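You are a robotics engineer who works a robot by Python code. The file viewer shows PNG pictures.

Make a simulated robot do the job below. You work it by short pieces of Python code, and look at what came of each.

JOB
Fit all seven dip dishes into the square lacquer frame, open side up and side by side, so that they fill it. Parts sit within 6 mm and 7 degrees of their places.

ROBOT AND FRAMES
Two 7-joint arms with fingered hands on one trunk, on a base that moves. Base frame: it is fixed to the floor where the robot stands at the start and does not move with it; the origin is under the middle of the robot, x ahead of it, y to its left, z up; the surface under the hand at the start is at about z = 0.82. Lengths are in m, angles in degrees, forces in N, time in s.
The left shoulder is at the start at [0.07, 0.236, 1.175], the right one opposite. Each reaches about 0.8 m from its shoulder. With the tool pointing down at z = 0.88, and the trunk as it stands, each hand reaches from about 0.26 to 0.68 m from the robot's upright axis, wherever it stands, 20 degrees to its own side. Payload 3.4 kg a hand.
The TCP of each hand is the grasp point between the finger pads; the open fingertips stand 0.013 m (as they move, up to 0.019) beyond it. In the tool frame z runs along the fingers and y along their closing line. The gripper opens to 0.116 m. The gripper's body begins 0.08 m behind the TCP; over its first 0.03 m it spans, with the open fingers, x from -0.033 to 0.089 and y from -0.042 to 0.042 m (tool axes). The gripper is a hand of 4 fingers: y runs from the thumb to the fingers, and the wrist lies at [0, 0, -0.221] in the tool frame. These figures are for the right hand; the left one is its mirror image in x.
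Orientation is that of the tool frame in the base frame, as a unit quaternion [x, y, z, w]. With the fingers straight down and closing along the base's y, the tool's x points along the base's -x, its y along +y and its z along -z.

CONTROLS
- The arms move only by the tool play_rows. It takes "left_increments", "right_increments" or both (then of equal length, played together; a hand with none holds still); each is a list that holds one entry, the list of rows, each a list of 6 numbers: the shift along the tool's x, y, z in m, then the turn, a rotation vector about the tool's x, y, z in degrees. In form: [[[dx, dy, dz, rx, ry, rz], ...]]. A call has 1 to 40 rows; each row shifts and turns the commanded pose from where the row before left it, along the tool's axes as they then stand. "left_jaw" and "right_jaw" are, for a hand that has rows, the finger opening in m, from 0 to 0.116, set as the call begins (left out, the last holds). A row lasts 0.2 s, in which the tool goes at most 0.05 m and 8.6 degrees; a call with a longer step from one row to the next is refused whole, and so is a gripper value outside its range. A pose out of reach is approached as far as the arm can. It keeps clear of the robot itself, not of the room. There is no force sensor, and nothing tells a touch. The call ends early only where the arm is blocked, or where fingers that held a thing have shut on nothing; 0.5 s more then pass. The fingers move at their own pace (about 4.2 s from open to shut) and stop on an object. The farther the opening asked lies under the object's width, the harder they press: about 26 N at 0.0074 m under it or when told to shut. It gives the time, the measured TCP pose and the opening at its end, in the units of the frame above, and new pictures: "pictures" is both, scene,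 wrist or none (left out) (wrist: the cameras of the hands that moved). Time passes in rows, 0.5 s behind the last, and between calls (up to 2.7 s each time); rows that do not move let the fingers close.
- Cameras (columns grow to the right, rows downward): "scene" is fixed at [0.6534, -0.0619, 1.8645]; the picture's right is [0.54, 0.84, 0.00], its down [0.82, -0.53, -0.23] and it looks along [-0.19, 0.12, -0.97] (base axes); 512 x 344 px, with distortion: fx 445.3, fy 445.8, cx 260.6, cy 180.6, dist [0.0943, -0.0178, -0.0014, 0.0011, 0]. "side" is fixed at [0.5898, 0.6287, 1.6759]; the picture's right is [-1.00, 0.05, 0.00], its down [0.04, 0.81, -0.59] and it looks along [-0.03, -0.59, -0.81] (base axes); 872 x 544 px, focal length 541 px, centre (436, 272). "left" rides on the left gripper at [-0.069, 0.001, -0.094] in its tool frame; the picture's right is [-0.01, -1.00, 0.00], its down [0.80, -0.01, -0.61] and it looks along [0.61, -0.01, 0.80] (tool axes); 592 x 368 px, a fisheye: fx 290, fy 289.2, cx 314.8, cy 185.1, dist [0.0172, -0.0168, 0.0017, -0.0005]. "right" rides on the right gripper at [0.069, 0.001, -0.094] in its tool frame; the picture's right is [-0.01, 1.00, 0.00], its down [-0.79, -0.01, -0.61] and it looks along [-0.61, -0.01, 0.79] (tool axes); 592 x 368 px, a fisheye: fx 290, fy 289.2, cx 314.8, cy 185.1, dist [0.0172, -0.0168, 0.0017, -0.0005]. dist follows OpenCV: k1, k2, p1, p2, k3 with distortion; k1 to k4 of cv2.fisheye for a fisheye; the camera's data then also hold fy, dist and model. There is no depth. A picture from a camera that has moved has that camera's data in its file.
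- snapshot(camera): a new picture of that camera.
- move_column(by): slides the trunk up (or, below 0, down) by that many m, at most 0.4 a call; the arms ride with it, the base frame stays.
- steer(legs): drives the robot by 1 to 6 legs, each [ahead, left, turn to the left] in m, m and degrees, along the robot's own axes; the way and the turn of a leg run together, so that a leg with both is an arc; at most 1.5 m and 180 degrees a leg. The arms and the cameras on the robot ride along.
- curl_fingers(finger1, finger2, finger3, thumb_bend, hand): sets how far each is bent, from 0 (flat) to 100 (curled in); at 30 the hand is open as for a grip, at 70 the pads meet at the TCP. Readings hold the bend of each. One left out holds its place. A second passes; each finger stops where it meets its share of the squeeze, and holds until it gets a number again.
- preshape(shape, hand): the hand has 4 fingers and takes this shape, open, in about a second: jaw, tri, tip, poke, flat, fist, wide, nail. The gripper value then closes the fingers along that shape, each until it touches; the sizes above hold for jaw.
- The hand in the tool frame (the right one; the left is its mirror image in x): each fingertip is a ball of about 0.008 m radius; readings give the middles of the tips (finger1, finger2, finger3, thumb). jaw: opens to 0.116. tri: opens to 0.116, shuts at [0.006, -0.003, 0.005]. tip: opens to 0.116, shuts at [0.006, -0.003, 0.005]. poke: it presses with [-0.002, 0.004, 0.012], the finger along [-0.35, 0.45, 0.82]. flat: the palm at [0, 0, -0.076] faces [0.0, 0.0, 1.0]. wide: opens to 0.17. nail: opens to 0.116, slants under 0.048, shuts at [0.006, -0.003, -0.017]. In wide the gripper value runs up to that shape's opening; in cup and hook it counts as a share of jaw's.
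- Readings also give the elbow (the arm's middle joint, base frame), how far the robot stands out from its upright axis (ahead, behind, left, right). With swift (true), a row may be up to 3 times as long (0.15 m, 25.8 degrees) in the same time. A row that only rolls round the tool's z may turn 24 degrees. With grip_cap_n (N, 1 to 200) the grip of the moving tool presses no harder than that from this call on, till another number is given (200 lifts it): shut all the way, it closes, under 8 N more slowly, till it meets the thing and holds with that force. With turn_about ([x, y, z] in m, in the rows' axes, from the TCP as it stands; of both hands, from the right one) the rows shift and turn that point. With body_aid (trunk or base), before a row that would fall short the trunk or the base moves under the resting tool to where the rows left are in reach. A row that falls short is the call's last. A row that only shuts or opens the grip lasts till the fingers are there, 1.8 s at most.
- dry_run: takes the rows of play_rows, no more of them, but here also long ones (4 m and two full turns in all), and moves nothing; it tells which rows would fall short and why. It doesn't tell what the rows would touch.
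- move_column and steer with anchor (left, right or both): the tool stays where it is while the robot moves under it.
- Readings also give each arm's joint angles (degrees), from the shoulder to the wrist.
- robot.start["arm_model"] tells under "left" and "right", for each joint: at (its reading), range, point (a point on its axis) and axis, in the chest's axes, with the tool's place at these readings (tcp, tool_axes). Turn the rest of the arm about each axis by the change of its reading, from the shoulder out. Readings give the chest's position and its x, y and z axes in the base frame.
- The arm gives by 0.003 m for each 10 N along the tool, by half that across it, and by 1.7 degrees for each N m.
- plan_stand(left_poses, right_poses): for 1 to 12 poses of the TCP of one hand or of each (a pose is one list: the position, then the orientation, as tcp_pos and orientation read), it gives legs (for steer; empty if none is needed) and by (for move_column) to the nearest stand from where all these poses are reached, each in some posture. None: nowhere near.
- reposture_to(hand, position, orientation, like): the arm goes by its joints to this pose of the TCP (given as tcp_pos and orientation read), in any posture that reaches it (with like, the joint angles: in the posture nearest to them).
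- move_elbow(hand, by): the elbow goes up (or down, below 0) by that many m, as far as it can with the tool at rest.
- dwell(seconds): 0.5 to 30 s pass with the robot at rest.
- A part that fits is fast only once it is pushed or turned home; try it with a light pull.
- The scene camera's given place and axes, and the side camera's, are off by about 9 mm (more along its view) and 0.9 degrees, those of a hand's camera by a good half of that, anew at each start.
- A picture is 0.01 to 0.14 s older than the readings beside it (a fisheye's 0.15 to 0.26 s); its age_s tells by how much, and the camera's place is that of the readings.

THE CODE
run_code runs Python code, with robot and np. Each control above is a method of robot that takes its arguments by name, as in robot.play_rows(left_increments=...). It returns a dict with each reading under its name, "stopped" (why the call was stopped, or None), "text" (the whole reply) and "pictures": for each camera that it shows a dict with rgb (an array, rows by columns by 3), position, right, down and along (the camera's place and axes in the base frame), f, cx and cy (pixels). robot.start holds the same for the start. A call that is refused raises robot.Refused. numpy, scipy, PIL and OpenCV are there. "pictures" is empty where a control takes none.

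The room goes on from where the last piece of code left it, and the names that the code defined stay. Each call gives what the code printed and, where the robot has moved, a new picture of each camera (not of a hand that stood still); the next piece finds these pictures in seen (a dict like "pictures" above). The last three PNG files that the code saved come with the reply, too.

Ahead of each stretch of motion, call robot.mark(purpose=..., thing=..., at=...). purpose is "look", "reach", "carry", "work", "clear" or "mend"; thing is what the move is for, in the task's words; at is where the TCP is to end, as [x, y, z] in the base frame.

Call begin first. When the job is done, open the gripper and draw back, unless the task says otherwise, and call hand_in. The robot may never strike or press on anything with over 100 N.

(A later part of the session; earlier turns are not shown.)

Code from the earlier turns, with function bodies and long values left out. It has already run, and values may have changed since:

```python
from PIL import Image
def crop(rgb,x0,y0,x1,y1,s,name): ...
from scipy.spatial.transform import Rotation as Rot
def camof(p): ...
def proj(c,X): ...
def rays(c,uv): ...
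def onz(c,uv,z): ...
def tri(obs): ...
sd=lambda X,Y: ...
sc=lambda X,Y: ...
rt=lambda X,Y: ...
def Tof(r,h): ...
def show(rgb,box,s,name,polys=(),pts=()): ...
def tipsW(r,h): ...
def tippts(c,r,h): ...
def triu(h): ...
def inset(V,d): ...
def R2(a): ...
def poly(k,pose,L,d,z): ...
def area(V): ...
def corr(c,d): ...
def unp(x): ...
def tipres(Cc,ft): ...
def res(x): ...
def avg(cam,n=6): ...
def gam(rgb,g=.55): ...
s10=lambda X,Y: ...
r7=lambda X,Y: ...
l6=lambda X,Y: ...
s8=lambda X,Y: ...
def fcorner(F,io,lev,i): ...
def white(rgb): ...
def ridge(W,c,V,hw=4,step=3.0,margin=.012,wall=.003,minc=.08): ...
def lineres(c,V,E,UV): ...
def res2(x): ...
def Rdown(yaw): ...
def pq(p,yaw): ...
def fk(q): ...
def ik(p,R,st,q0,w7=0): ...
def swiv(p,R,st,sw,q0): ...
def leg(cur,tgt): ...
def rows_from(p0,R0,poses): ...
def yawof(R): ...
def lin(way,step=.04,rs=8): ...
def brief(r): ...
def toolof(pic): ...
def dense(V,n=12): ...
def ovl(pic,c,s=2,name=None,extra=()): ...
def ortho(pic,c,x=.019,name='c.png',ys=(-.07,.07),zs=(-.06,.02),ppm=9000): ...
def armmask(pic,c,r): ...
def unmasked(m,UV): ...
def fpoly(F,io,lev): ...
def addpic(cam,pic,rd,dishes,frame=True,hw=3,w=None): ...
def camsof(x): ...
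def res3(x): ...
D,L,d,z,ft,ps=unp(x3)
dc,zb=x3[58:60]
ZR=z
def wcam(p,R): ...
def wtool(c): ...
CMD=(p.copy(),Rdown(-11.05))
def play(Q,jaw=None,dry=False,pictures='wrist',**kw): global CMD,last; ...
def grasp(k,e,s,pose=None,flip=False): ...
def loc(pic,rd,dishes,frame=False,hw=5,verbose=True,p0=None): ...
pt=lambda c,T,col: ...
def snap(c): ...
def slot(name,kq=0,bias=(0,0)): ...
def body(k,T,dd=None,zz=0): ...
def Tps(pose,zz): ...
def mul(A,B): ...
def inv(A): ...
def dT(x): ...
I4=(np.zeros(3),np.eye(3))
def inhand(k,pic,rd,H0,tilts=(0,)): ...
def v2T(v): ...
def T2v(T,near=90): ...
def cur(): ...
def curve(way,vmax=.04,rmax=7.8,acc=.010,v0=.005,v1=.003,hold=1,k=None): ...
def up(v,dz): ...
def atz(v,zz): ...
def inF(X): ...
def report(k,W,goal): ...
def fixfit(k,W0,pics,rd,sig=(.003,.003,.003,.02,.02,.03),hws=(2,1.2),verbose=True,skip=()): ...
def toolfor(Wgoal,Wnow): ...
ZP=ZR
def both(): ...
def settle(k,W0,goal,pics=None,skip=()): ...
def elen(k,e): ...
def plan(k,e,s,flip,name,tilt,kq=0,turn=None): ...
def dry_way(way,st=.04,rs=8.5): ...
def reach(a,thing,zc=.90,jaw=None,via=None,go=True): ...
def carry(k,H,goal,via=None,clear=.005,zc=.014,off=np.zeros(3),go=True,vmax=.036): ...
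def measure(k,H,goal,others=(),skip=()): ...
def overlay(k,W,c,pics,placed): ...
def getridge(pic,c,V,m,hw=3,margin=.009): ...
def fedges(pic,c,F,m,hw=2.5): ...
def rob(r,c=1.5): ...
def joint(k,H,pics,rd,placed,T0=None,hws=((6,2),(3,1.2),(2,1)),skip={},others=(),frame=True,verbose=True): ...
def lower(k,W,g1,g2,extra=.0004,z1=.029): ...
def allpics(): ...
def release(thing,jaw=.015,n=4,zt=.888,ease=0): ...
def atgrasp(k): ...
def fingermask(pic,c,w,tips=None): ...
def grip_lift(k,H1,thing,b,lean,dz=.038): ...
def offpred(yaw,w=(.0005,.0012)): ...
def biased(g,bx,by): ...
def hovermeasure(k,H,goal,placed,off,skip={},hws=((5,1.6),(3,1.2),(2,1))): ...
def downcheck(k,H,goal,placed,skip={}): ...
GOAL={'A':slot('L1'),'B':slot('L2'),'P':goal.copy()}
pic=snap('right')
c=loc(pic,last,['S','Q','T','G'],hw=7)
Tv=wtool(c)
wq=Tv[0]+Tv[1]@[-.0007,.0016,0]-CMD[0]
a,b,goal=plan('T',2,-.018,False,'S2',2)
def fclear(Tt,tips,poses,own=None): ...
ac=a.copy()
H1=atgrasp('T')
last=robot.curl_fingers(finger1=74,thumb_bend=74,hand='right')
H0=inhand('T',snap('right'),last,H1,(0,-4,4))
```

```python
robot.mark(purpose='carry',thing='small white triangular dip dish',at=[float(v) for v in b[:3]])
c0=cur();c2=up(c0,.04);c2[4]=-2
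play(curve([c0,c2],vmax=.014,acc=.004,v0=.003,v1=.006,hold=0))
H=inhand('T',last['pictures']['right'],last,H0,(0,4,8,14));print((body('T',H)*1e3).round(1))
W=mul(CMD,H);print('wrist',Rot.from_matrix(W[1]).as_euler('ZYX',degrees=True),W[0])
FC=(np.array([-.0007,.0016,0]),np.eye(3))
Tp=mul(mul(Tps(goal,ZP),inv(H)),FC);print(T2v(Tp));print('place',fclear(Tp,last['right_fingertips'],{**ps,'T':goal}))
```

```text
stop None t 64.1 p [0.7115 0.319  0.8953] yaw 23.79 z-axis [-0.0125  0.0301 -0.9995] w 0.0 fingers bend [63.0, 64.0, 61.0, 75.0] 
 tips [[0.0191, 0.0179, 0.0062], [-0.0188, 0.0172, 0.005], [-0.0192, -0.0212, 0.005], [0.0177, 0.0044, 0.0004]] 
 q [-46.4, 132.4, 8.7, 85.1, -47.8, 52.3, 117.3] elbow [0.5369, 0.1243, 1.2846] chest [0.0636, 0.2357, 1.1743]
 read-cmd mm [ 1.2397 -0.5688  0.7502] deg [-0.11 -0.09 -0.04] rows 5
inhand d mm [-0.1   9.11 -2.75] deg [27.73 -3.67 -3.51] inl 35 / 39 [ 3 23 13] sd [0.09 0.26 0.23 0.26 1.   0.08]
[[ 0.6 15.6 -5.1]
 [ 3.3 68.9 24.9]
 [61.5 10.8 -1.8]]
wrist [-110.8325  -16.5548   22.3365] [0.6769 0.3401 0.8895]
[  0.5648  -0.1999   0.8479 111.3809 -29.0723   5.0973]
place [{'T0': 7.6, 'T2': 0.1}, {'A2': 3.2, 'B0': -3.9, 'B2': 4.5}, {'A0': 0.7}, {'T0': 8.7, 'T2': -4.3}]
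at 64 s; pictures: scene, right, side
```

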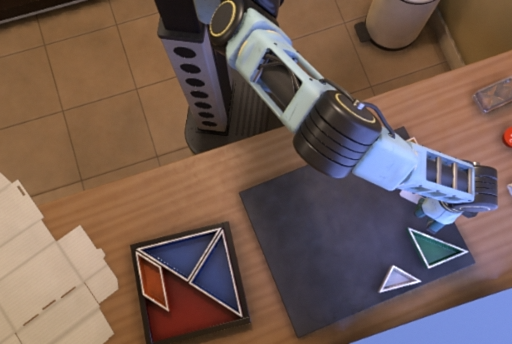

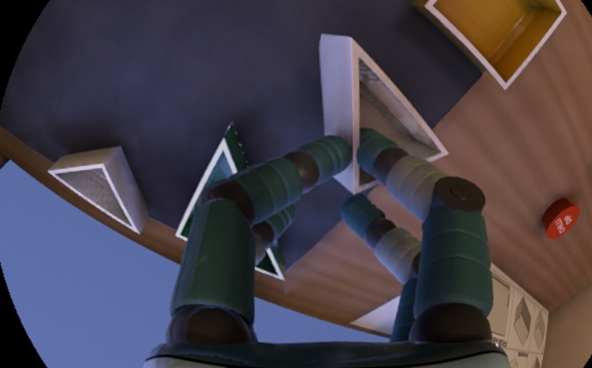

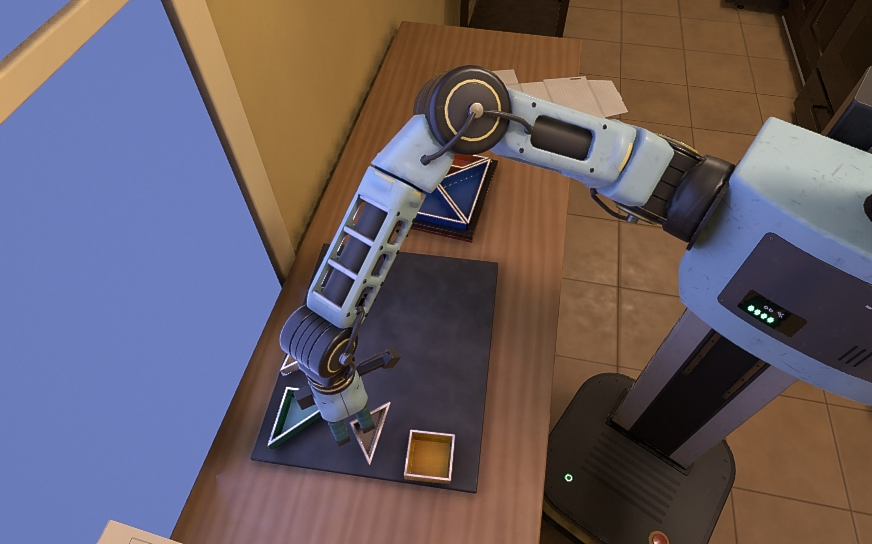

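```python
robot.mark(purpose='mend',thing='small white triangular dip dish',at=[float(v) for v in ac[:3]])
play(curve([cur(),up(ac,.0005)],vmax=.012,acc=.003,v0=.004,v1=.002,hold=0))
Hx=inhand('T',last['pictures']['right'],last,mul(dT([0,.007,0,0,0,0]),H0),(0,4,8,14));print((body('T',Hx)*1e3).round(1))
last=robot.curl_fingers(finger1=71,thumb_bend=70.7,hand='right');brief(last)
Hx=inhand('T',snap('right'),last,H0,(0,-4,4));print((body('T',Hx)*1e3).round(1))
```

```text
stop None t 65.7 p [0.7124 0.3193 0.8581] yaw 23.77 z-axis [-0.0016  0.0078 -1.    ] w 0.0 fingers bend [64.0, 64.0, 61.0, 75.0] 
 tips [[0.0191, 0.0179, 0.0062], [-0.0188, 0.0172, 0.005], [-0.0192, -0.0212, 0.005], [0.0172, 0.0029, -0.0001]] 
 q [-53.5, 134.1, 9.9, 83.0, -47.8, 48.0, 117.8] elbow [0.5421, 0.1397, 1.2664] chest [0.0631, 0.2352, 1.1744]
 read-cmd mm [ 2.1397 -0.2688  3.0502] deg [ 0.45  0.09 -0.06] rows 6
inhand d mm [-0.55  0.39 -2.06] deg [ 4.64 -7.64 -0.97] inl 43 / 44 [ 5 21 18] sd [0.28 0.23 0.93 2.14 1.75 0.12]
[[ 0.4 12.5 -6.2]
 [ 1.  73.3  0.4]
 [61.  11.   2.4]]
stop None t 67.0 p [0.7121 0.3197 0.8556] yaw 23.90 z-axis [ 0.0011  0.0043 -1.    ] w 0.0003 fingers bend [67.0, 64.0, 61.0, 72.0] 
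 tips [[0.0187, 0.0118, 0.0061], [-0.0188, 0.0172, 0.005], [-0.0192, -0.0212, 0.005], [0.017, -0.002, 0.0033]] 
 q [-53.7, 134.4, 9.8, 83.1, -47.9, 47.7, 118.1] elbow [0.5454, 0.143, 1.2669] chest [0.0633, 0.2355, 1.1744]
inhand d mm [-0.62 -1.5   1.34] deg [ 0.1   0.12 -1.94] inl 43 / 43 [ 7 20 16] sd [0.28 0.12 0.28 0.97 1.06 0.08]
[[-0.3  3.2 -3.8]
 [ 1.8 64.3 -2.1]
 [60.8  1.1 -3.4]]
at 67 s; pictures: scene, right, side
```

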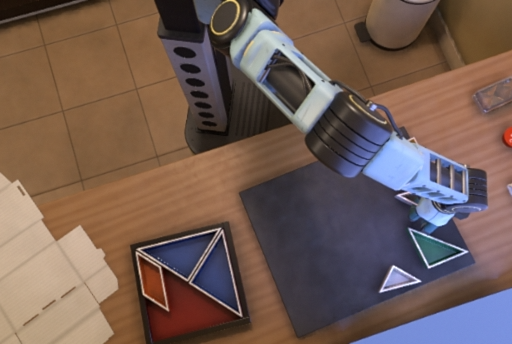

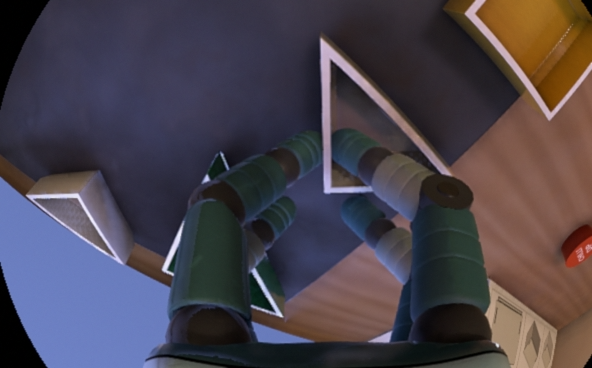

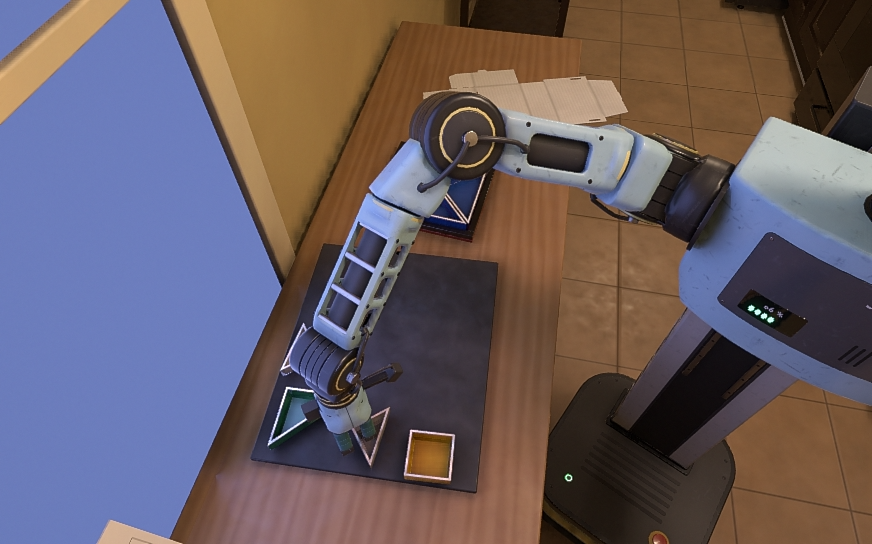

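```python
last=robot.curl_fingers(finger1=71,thumb_bend=68,hand='right');brief(last)
last=robot.dwell(seconds=0.6);brief(last)
Hx=inhand('T',snap('right'),last,mul(dT([0,-.002,0,0,0,0]),H0),(0,-4,4));print((body('T',Hx)*1e3).round(1))
```

```text
stop None t 68.0 p [0.7129 0.32   0.8552] yaw 23.77 z-axis [ 0.0011  0.0043 -1.    ] w 0.0026 fingers bend [74.0, 64.0, 61.0, 66.0] 
 tips [[0.0181, 0.0009, 0.0012], [-0.0188, 0.0172, 0.005], [-0.0192, -0.0212, 0.005], [0.017, -0.016, 0.0063]] 
 q [-53.8, 134.5, 9.7, 83.1, -48.0, 47.6, 118.2] elbow [0.5454, 0.143, 1.2669] chest [0.0634, 0.2358, 1.1743]
stop None t 68.6 p [0.713  0.3199 0.8552] yaw 23.77 z-axis [ 0.0035  0.0028 -1.    ] w 0.0026 fingers bend [74.0, 64.0, 61.0, 66.0] 
 tips [[0.0181, 0.0009, 0.0012], [-0.0188, 0.0172, 0.005], [-0.0192, -0.0212, 0.005], [0.017, -0.016, 0.0063]] 
 q [-53.8, 134.5, 9.8, 83.1, -48.0, 47.6, 118.2] elbow [0.5454, 0.143, 1.2669] chest [0.0635, 0.2358, 1.1743]
Traceback (most recent call last):
  File "code46", line 4, in <module>
    Hx=inhand('T',snap('right'),last,mul(dT([0,-.002,0,0,0,0]),H0),(0,-4,4));print((body('T',Hx)*1e3).round(1))
  File "code19", line 25, in inhand
    n,x,s,o=best;print('inhand d mm',(x[:3]*1e3).round(2),'deg',np.degrees(x[3:]).round(2),'inl',n,'/',len(o[0]),np.bincount(o[0]),'sd',(np.sqrt(np.diag(np.linalg.inv(s.jac.T@s.jac)))*[1e3,1e3,1e3,57,57,57]).round(2))
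    ^^^^^^^
TypeError: cannot unpack non-iterable NoneType object
at 69 s; pictures: scene, side
```

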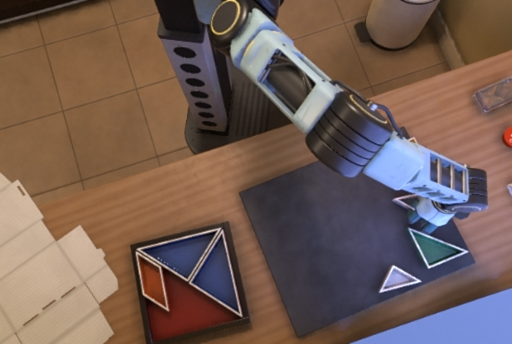

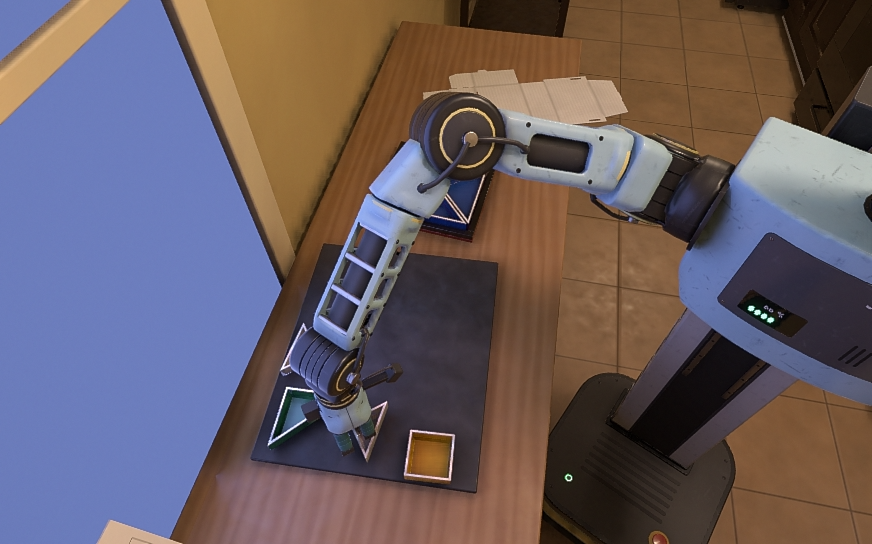

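```python
pic=snap('right');Image.fromarray(pic['rgb']).save('a.png')
play([CMD,CMD],jaw=0.0)
def inhand2(k,pic,rd,H0,tilts=(0,-5,5)):
    t=rd['right_fingertips'];yc=(t[0][1]+t[3][1])/2+.0016
    V=body(k,H0);y0=np.sort(V[np.argsort(abs(V[:,1]))[:2],1]).mean()
    return inhand(k,pic,rd,mul(dT([0,yc-y0,0,0,0,0]),H0),tilts)
Hx=inhand2('T',last['pictures']['right'],last,H1);print((body('T',Hx)*1e3).round(1))
```

```text
stop None t 70.2 p [0.7131 0.3199 0.855 ] yaw 23.90 z-axis [ 0.0011  0.0043 -1.    ] w 0.0035 tip bend [72.0, 72.0, 71.0, 67.0] 
 tips [[0.0185, 0.005, 0.0024], [-0.0197, 0.0027, 0.0038], [-0.0188, -0.0072, 0.0039], [0.0193, -0.0092, 0.0034]] 
 q [-53.8, 134.4, 9.7, 83.1, -48.0, 47.6, 118.2] elbow [0.5454, 0.143, 1.2669] chest [0.0636, 0.2358, 1.1743]
 read-cmd mm [ 2.8397  0.3312 -0.0498] deg [ 0.25 -0.06  0.08] rows 2
inhand d mm [ 1.19 -0.36  0.03] deg [-0.37 -0.32 -1.61] inl 43 / 44 [ 5 21 18] sd [0.42 0.1  0.27 1.1  1.59 0.09]
[[ 1.6 -0.9 -4.2]
 [ 3.4 60.3 -4.5]
 [62.8 -2.6 -4.6]]
at 70 s; pictures: scene, side, a.png
```

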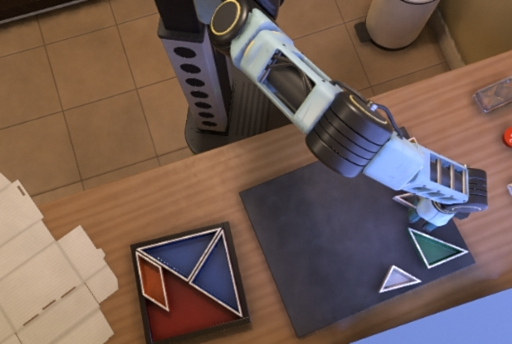

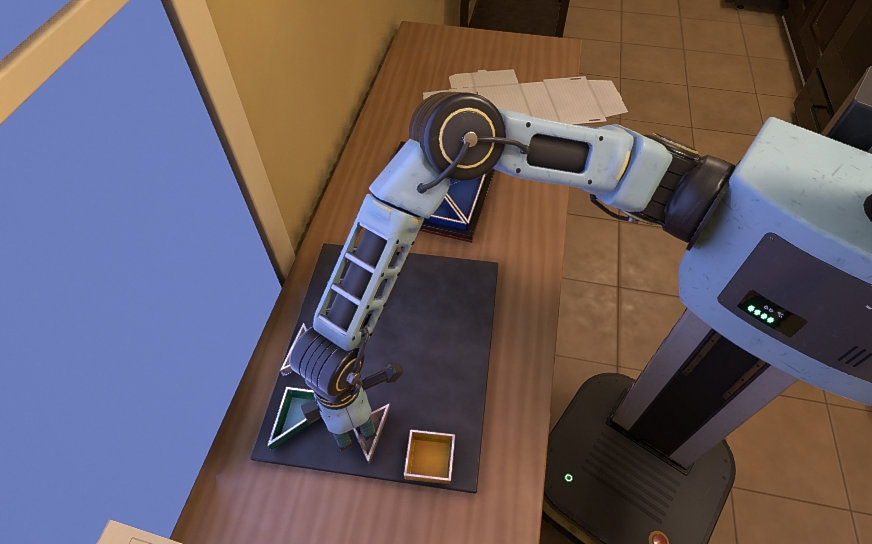

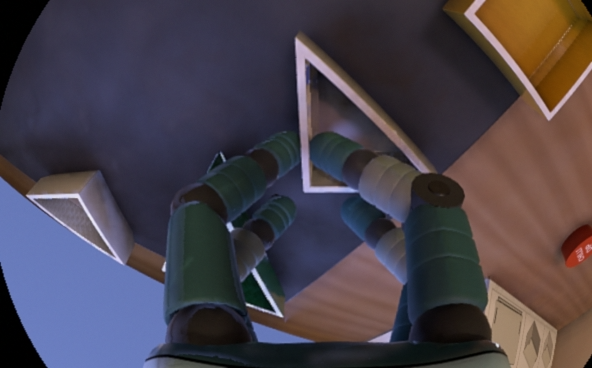

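```python
last=robot.curl_fingers(finger2=64,finger3=60,hand='right');brief(last)
pic=snap('right');Image.fromarray(pic['rgb']).save('a.png')
Hx=inhand2('T',pic,last,Hx);print((body('T',Hx)*1e3).round(1))
```

```text
stop None t 71.1 p [0.7131 0.3199 0.855 ] yaw 23.77 z-axis [ 0.0011  0.0043 -1.    ] w 0.0 fingers bend [72.0, 65.0, 61.0, 67.0] 
 tips [[0.0194, 0.0041, 0.002], [-0.0187, 0.0159, 0.004], [-0.0187, -0.0214, 0.005], [0.0193, -0.0092, 0.0034]] 
 q [-53.8, 134.4, 9.8, 83.1, -48.0, 47.6, 118.2] elbow [0.5454, 0.143, 1.2669] chest [0.0636, 0.2358, 1.1743]
inhand d mm [-0.2  -1.07 -0.86] deg [ 2.17 -1.66  0.38] inl 44 / 44 [ 5 21 18] sd [0.36 0.15 0.23 1.93 1.7  0.07]
[[ 1.6 -1.  -5.1]
 [ 2.8 60.1 -2.9]
 [62.7 -2.3 -3.7]]
at 71 s; pictures: scene, right, side, a.png
```

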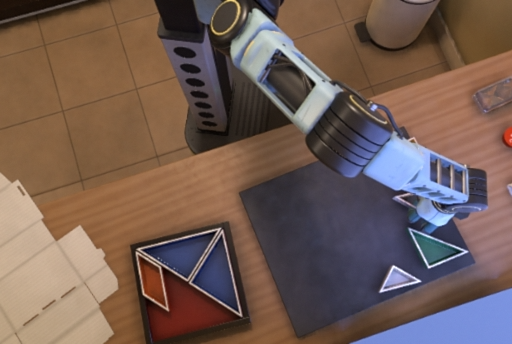

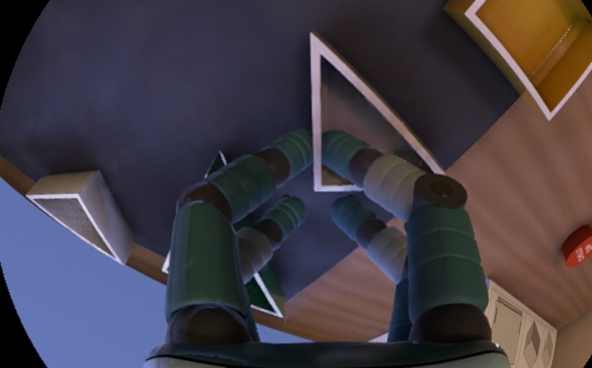

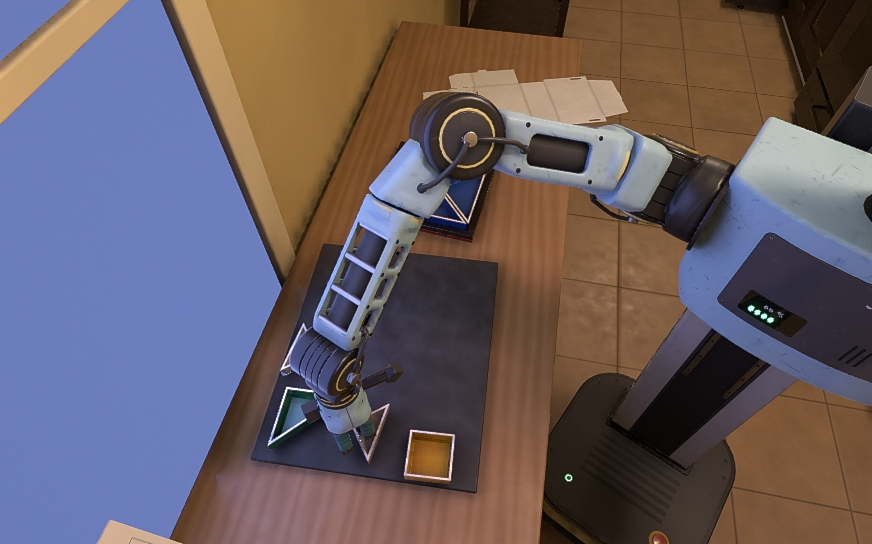

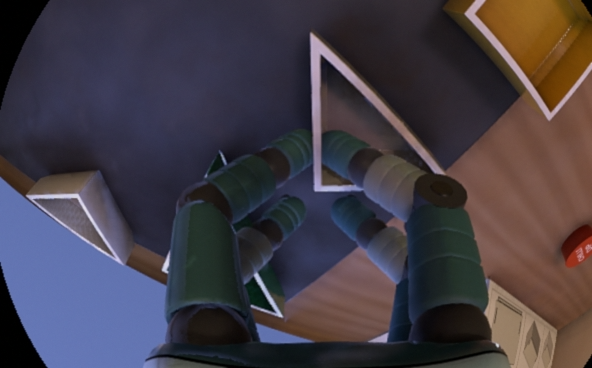

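```python
H0=Hx
robot.mark(purpose='carry',thing='small white triangular dip dish',at=[float(v) for v in b[:3]])
c0=cur();c2=up(c0,.038)
play(curve([c0,c2],vmax=.014,acc=.004,v0=.003,v1=.006,hold=0))
H=inhand2('T',last['pictures']['right'],last,H0,(0,-4,4,-9,9));print((body('T',H)*1e3).round(1))
W=mul(CMD,H);print('wrist',Rot.from_matrix(W[1]).as_euler('ZYX',degrees=True),W[0])
W=fixfit('T',W,both(),last,sig=(.003,.003,.003,.05,.05,.03));print('fixed',Rot.from_matrix(W[1]).as_euler('ZYX',degrees=True),W[0])
Tp=mul(mul(Tps(goal,ZP),inv(H)),FC);print(T2v(Tp));print('place',fclear(Tp,last['right_fingertips'],{**ps,'T':goal}))
cI=wcam(*I4);show(gam(last['pictures']['right']['rgb'],.7),(260,10,480,220),5,'a.png',polys=[(proj(cI,dense(body('T',H))),'red'),(proj(cI,dense(body('T',H,d,-.0225))),'yellow')])
```

```text
stop None t 72.6 p [0.7127 0.3189 0.8934] yaw 23.90 z-axis [-0.002  -0.0004 -1.    ] w 0.0 fingers bend [72.0, 64.0, 60.0, 67.0] 
 tips [[0.0194, 0.0041, 0.002], [-0.0185, 0.0153, 0.0049], [-0.0192, -0.0221, 0.0048], [0.0193, -0.0092, 0.0034]] 
 q [-47.0, 134.5, 8.0, 84.8, -47.5, 52.3, 118.1] elbow [0.5373, 0.1313, 1.2882] chest [0.0636, 0.2358, 1.1743]
 read-cmd mm [ 2.4397 -0.6688  0.3502] deg [-0.02  0.11  0.08] rows 5
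inhand d mm [ 0.27 -0.92 -0.36] deg [1.48 0.46 0.33] inl 45 / 45 [ 5 21 19] sd [0.24 0.14 0.24 1.38 1.12 0.08]
[[ 1.8 -1.1 -5.4]
 [ 2.7 60.  -1.7]
 [63.  -2.1 -4.6]]
wrist [-110.305    -1.9229    2.9792] [0.6815 0.328  0.897 ]
fixfit T {'side': [10, 13, 4]} inl 24 sd [0.32 0.93 2.6  1.46 2.6  0.37]
fixed [-110.5897   -2.5769    3.2491] [0.6829 0.3283 0.8977]
[  0.5522  -0.203    0.8539 114.1844  -3.4537   0.801 ]
place [{'T0': 6.8, 'T2': -1.8}, {'B0': 7.6, 'B2': 5.6}, {'A0': 6.0, 'A2': 3.9}, {'T0': 8.7, 'T2': -3.6}]
at 73 s; pictures: scene, right, side, a.png
```

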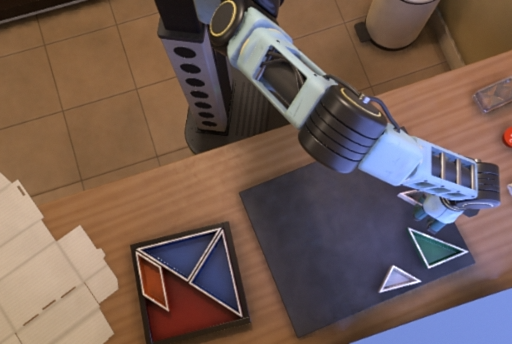

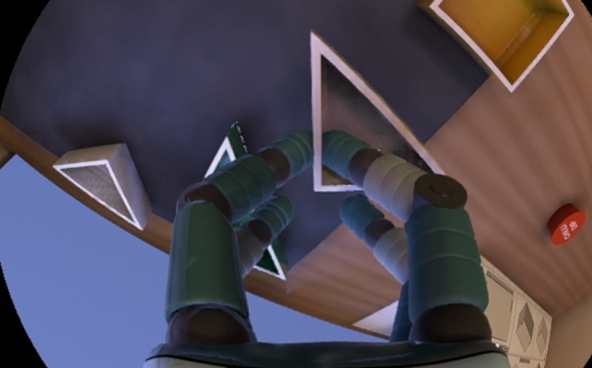

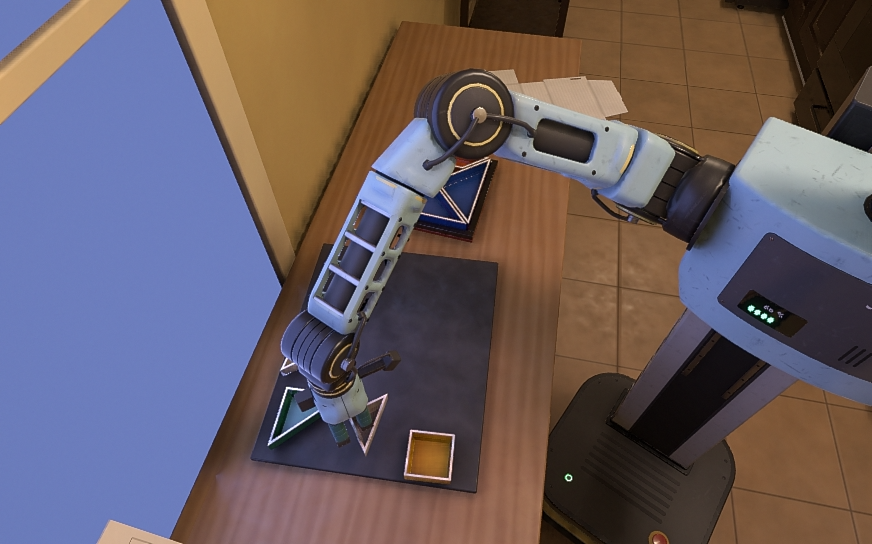

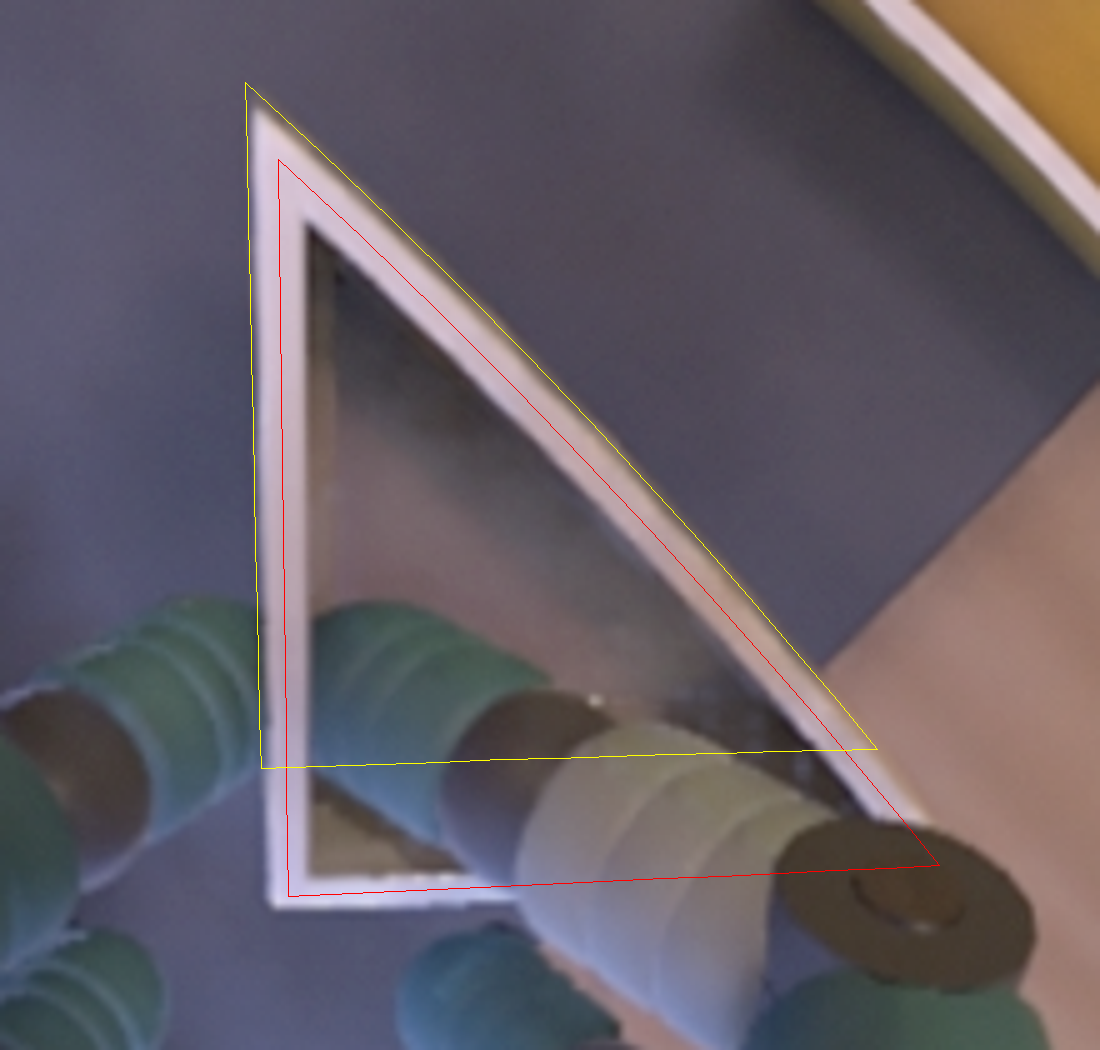

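```python
Hc=mul(dT([0,0,0,np.radians(-2),0,0]),H)
ok=False
for via in([.66,.0],[.70,-.05]):
    if carry('T',Hc,biased(goal,.0005,0),via=via,off=offpred(115,(.0012,.0005)),vmax=.042): ok=True;break
if ok: T,H,W=hovermeasure('T',H,goal,'ABP',offpred(115,(.0012,.0005)))
```

```text
every row is in reach [  0.5515  -0.2036   0.886  114.1984  -1.4538   0.8006] [0.011, 0.011, 0.011, 0.012, 0.012, 0.013, 0.013, 0.014, 0.014, 0.015, 0.015, 0.015, 0.015, 0.015, 0.014, 0.012, 0.01, 0.008, 0.005, 0.005, 0.005]
stop None t 77.2 p [ 0.5531 -0.205   0.8858] yaw 114.07 z-axis [-0.0208 -0.0247 -0.9995] w 0.0 fingers bend [72.0, 64.0, 60.0, 67.0] 
 tips [[0.0194, 0.0041, 0.002], [-0.0185, 0.0153, 0.0049], [-0.0192, -0.0221, 0.0048], [0.0193, -0.0092, 0.0034]] 
 q [50.2, 141.2, -107.7, 94.5, -55.9, 49.9, -38.8] elbow [0.334, -0.1064, 1.2931] chest [0.0641, 0.2349, 1.1751]
 read-cmd mm [ 1.5773 -1.3821 -0.2094] deg [-0.09  0.19 -0.12] rows 21
inhand d mm [-0.38  0.42  0.18] deg [-0.56 -1.94  0.29] inl 36 / 39 [ 5 20 14] sd [0.41 0.22 0.36 1.87 2.06 0.16]
joint tool-read mm [2.16 1.6  0.54] deg [-0.11  0.27 -0.15] sd [0.06 0.04 0.07]
   {'held': {0: (5, -0.1), 1: (20, 0.1), 2: (14, 0.1)}, 'A': {0: (13, -0.6), 1: (12, -0.1), 2: (23, 0.3)}, 'B': {0: (21, 1.2), 1: (11, -0.1), 2: (12, -0.6)}, 'P': {0: (24, 0.1), 1: (24, -0.1), 2: (24, -0.3), 3: (24, -0.4)}, 'ot': {0: (12, -0.9), 3: (11, 0.2)}}
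T off goal (frame axes) mm [ 0.58 -0.13 31.03] deg [ 2.52 -0.19 -0.52] 
 bottom corners [[0.5, -1.1, 32.4], [-46.3, -47.1, 31.0], [46.5, -47.9, 29.9]]
vision-cmd [3.7385 0.2198 0.3346]
at 77 s; pictures: scene, right, side, a.png, b.png
```

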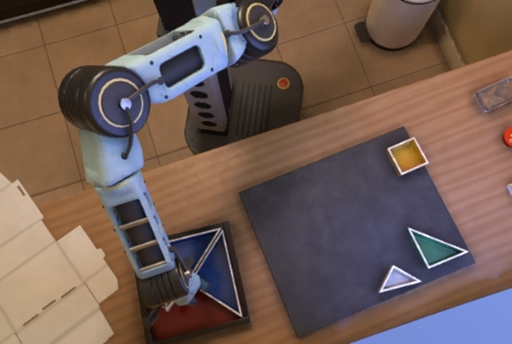

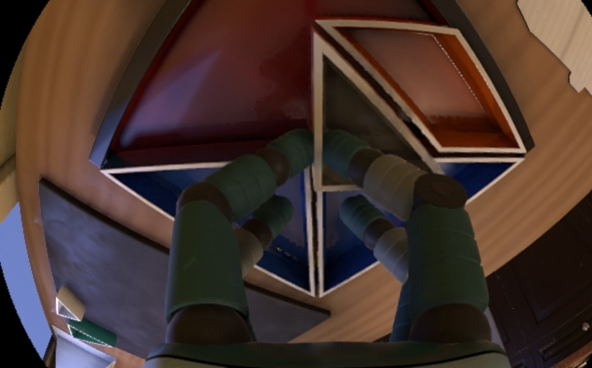

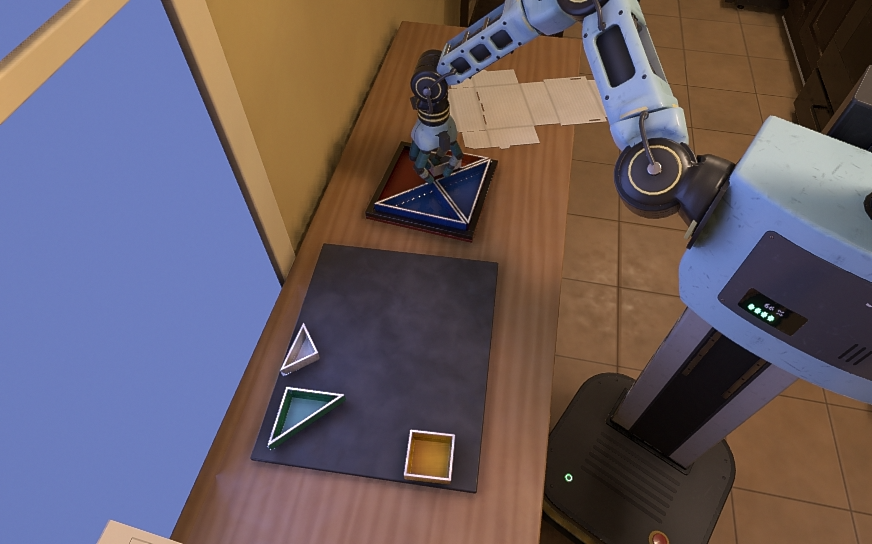

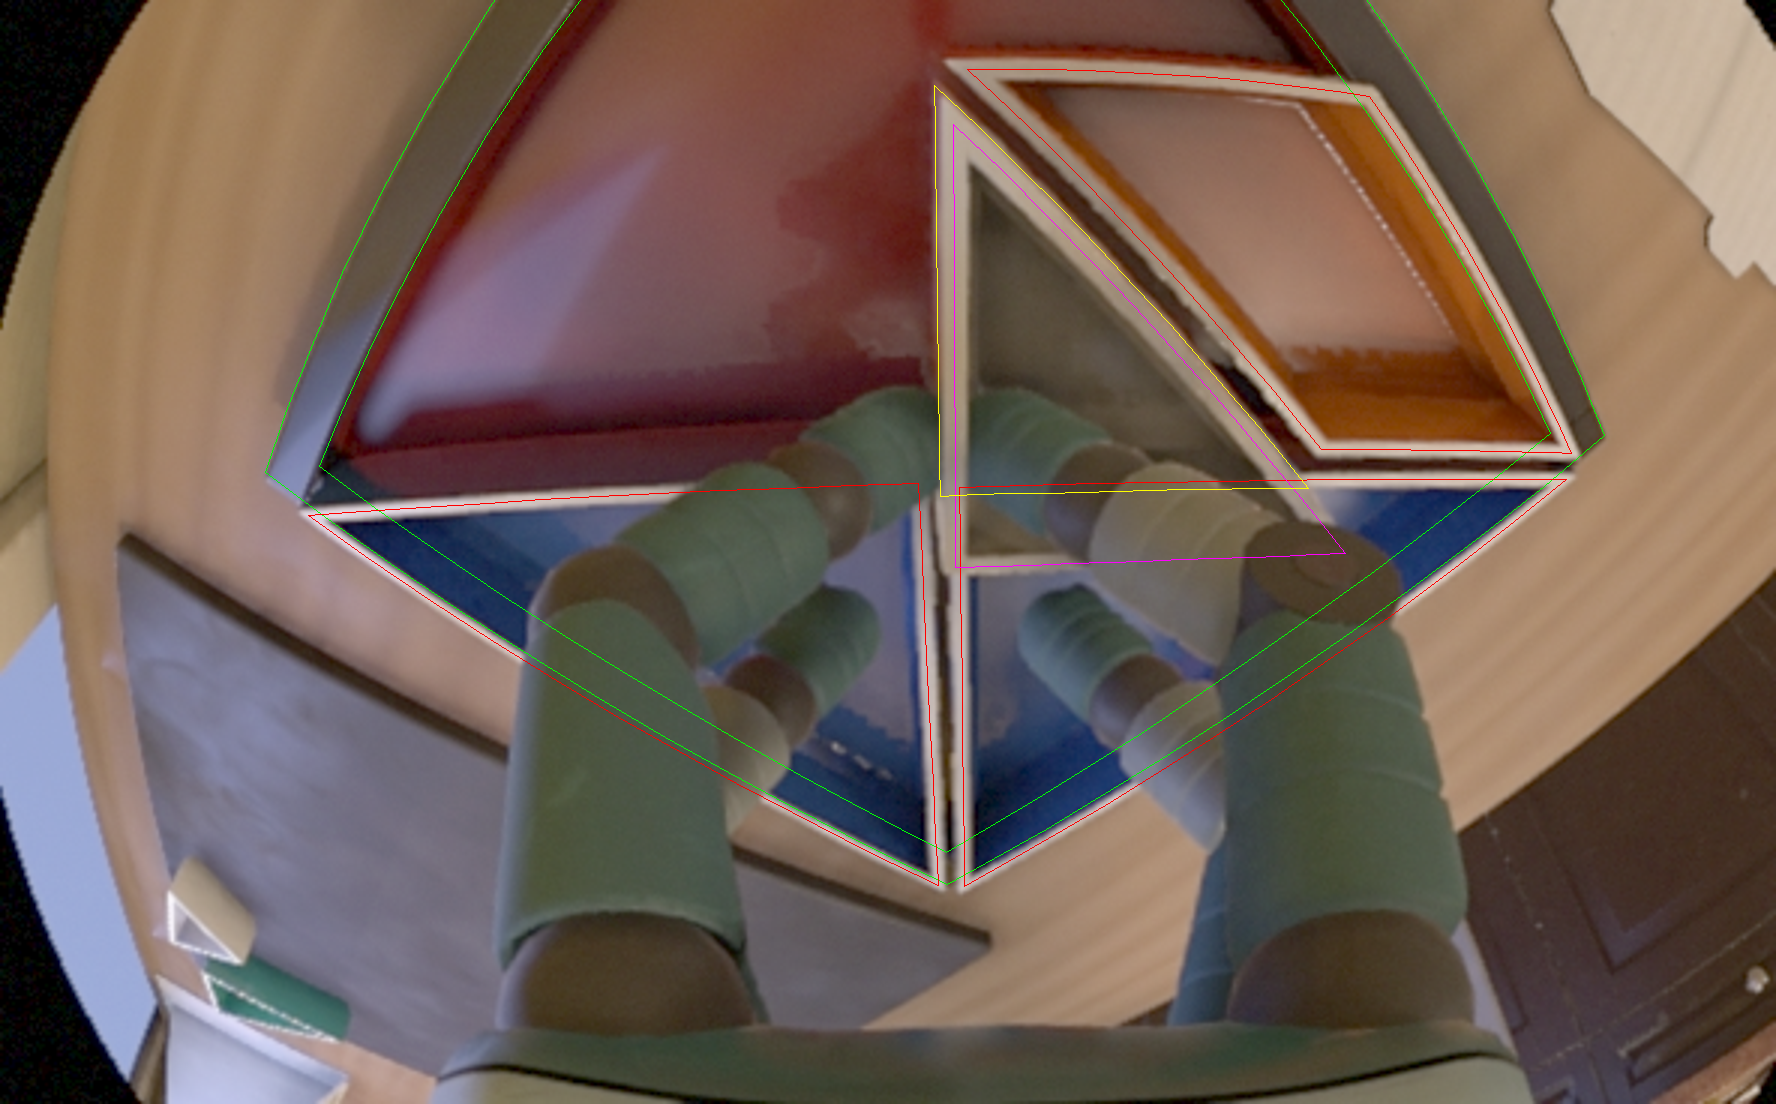

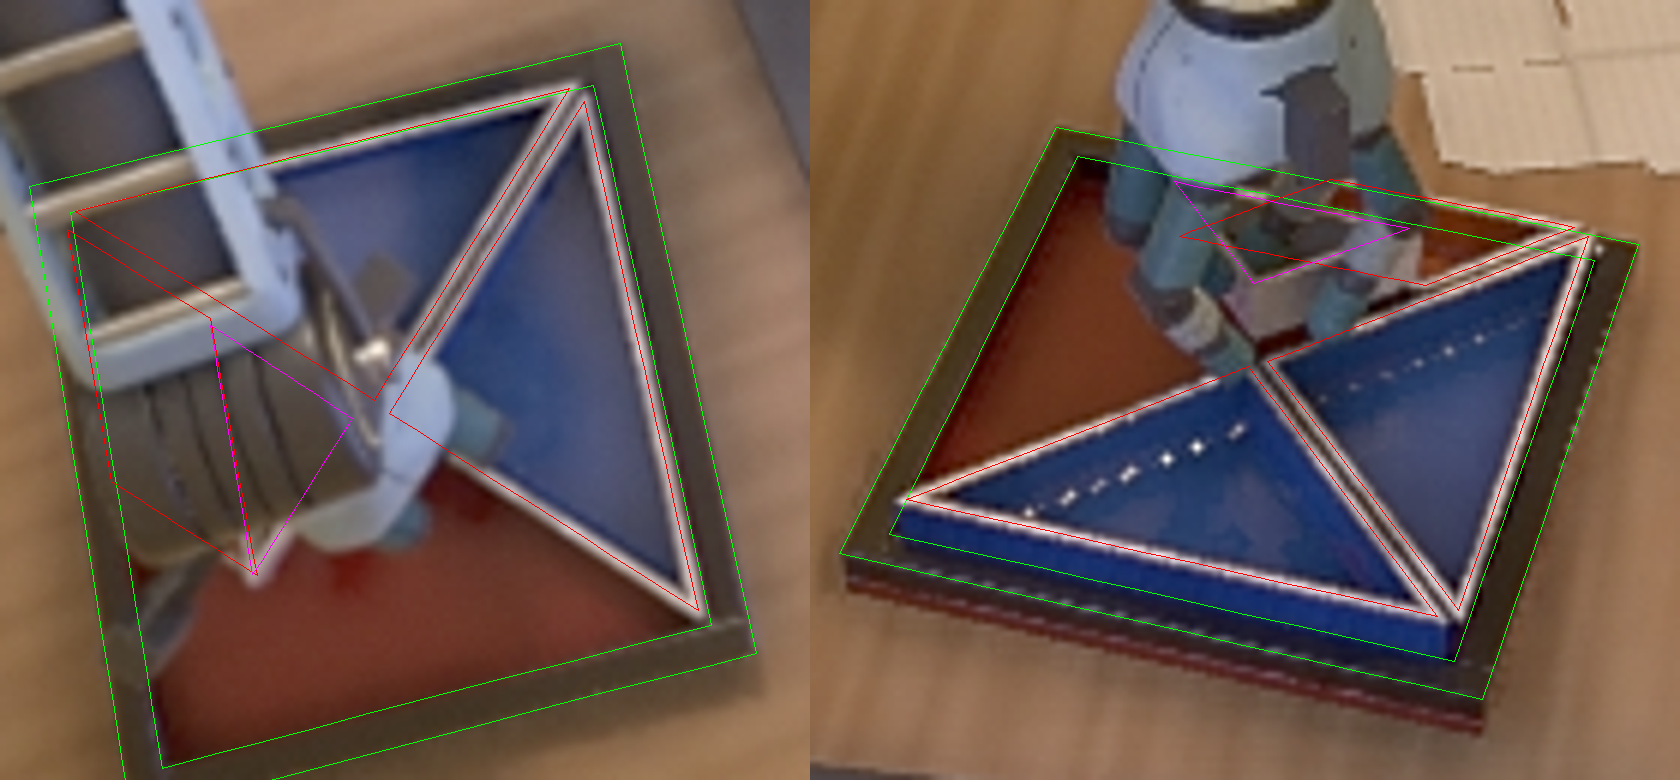

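```python
def shrink_tilt(W,f):
    e=Rot.from_matrix(W[1]).as_euler('ZYX');e[1:]*=f;return W[0],Rot.from_euler('ZYX',e).as_matrix()
OFF=T[0]-CMD[0];Wl=shrink_tilt(W,.4)
print(fclear(mul(mul(mul(Tps(goal,ZP),inv(Wl)),T),FC),last['right_fingertips'],{**ps,'T':goal}))
if lower('T',Wl,biased(goal,.0002,0),biased(goal,-.0004,0),extra=0.0002): T,H,W=downcheck('T',H,goal,'ABP')
```

```text
[{'T0': 7.2, 'T2': -2.5}, {'B0': 7.2, 'B2': 5.2}, {'A0': 6.1, 'A2': 4.4}, {'T2': -2.9}]
every row is in reach 9
stop None t 79.7 p [ 0.5519 -0.2039  0.8553] yaw 114.98 z-axis [-0.0169 -0.0414 -0.999 ] w 0.0 fingers bend [72.0, 64.0, 60.0, 67.0] 
 tips [[0.0194, 0.0041, 0.002], [-0.0185, 0.0153, 0.0049], [-0.0192, -0.0221, 0.0048], [0.0193, -0.0092, 0.0034]] 
 q [51.2, 137.8, -111.9, 94.3, -57.6, 44.6, -37.8] elbow [0.3456, -0.1125, 1.2819] chest [0.0641, 0.2349, 1.1751]
 read-cmd mm [ 1.5058 -0.6997  1.0269] deg [-0.02 -0.08  0.31] rows 9
inhand d mm [-0.08 -0.29  0.21] deg [0.72 0.52 0.34] inl 39 / 40 [ 1 21 18] sd [0.35 0.61 0.48 6.51 1.92 0.34]
joint tool-read mm [2.31 1.02 0.18] deg [-0.03 -0.02  0.21] sd [0.04 0.02 0.05]
   {'held': {0: (1, -0.0), 1: (21, 0.0), 2: (18, 0.1)}, 'A': {0: (12, -0.4), 1: (13, -0.2), 2: (24, 0.1)}, 'B': {0: (24, 1.1), 1: (13, 0.1), 2: (10, -0.8)}, 'P': {0: (24, 0.2), 1: (24, -0.2), 2: (24, -0.4), 3: (24, -0.3)}, 'ot': {0: (12, -1.0), 3: (12, 0.4)}}
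T off goal (frame axes) mm [-0.27  0.33  0.28] deg [ 1.48 -1.23  0.06] 
 bottom corners [[-0.0, -0.9, 1.3], [-46.3, -47.4, -0.7], [46.5, -47.3, 0.3]]
vision-cmd [3.8187 0.3237 1.2034]
at 80 s; pictures: scene, right, side
```

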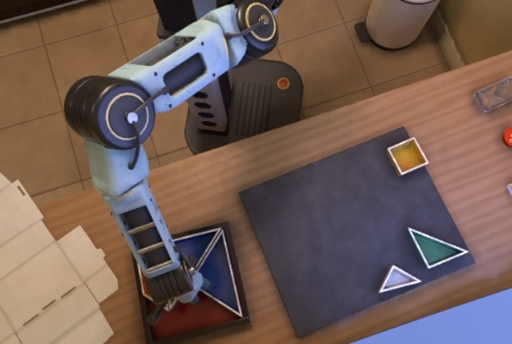

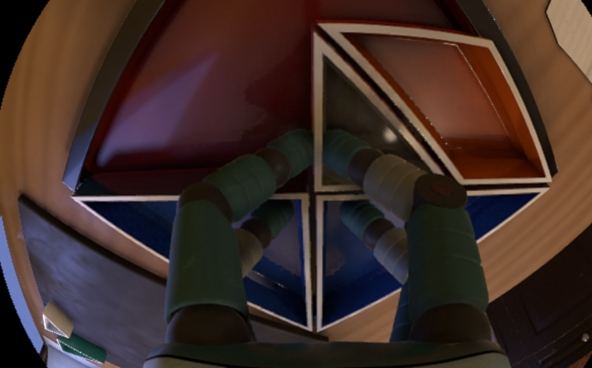

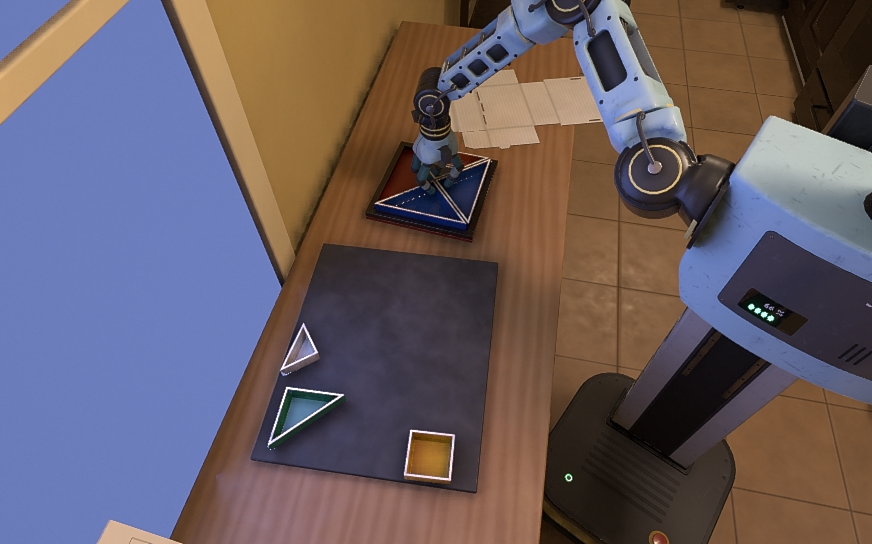

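```python
c0=cur();robot.mark(purpose='clear',thing='small white triangular dip dish',at=[float(c0[0]),float(c0[1]),.888])
last=robot.curl_fingers(finger1=66,thumb_bend=63,hand='right');brief(last)
t=last['right_fingertips']
if t[0][1]-t[3][1]>.025:
    play(curve([c0,atz(c0,.888)],v0=.005,v1=.012,hold=0))
    GOAL['T']=goal.copy();ps['T']=np.r_[W[0][:2],Rot.from_matrix(W[1]).as_euler('ZYX')[0]]
    # plan the second small triangle
    for fl in(True,False):
        a,b,goal=plan('S',0,.018,fl,'S1',2);sg=-1 if fl else 1
        V=poly('S',ps['S'],L,dc,ZR);u=(V[0]-V[1])/np.linalg.norm(V[0]-V[1]);a[:3]+=.019*u
        V=poly('S',goal,L,dc,ZR);u2=(V[0]-V[1])/np.linalg.norm(V[0]-V[1]);b[:3]+=.019*u2
        print(fl,a,b,'pinch pair x',-(Rdown(a[3]).T@u)[0])
        op=[[.019,.015,.005],[-.019,.015,.005],[-.019,-.015,.005],[.019,-.015,.005]]
        print(' pick',fclear(v2T(a),op,ps),'\n place',fclear(v2T(b),op,{**ps,'S':goal}))
        print(dry_way([cur(),atz(a,.9),a,atz(a,.90),atz(b,.90),b],.05,12))
```

```text
stop None t 81.0 p [ 0.5515 -0.2041  0.8549] yaw 114.98 z-axis [-0.0169 -0.0414 -0.999 ] w 0.0172 fingers bend [66.0, 64.0, 60.0, 63.0] 
 tips [[0.019, 0.0143, 0.0058], [-0.0185, 0.0153, 0.0049], [-0.0192, -0.0221, 0.0048], [0.0194, -0.0179, 0.0056]] 
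 q [51.2, 137.7, -112.0, 94.3, -57.6, 44.6, -37.8] elbow [0.345, -0.1101, 1.2798] chest [0.064, 0.2349, 1.1751]
stop None t 82.0 p [ 0.5528 -0.2015  0.8878] yaw 114.98 z-axis [-0.0169 -0.0414 -0.999 ] w 0.0166 fingers bend [66.0, 64.0, 60.0, 64.0] 
 tips [[0.019, 0.0143, 0.0058], [-0.0185, 0.0153, 0.0049], [-0.0192, -0.0221, 0.0048], [0.0194, -0.0179, 0.0056]] 
 q [48.5, 141.9, -107.3, 96.4, -56.3, 48.3, -38.5] elbow [0.3299, -0.1049, 1.2983] chest [0.0639, 0.235, 1.1751]
 read-cmd mm [ 2.4058  1.7003 -0.2   ] deg [-0.02 -0.08  0.31] rows 3
True [  0.7729   0.1939   0.8555 116.2718   0.       0.    ] [  0.6246  -0.1707   0.8565 115.1032   2.       0.    ] pinch pair x 1.0
 pick [{'S0': 5.7}, {}, {}, {'S0': 5.7, 'S1': 4.4, 'S2': 8.1}] 
 place [{'S0': 5.5}, {'A0': 4.9}, {'A0': 4.8, 'A1': 7.7}, {'S0': 5.9, 'S1': 5.4, 'S2': 8.2}]
(21, 'every row is in reach')
False [  0.7729   0.1939   0.8555 -63.7282   0.       0.    ] [  0.6246  -0.1707   0.8565 -64.8968  -2.       0.    ] pinch pair x -1.0
 pick [{}, {'S0': 5.7, 'S1': 4.4, 'S2': 8.1}, {'S0': 5.7}, {}] 
 place [{'A0': 4.8, 'A1': 7.7}, {'S0': 5.9, 'S1': 5.4, 'S2': 8.2}, {'S0': 5.5}, {'A0': 4.9}]
(26, 'every row is in reach')
at 82 s; pictures: scene, right, side
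```

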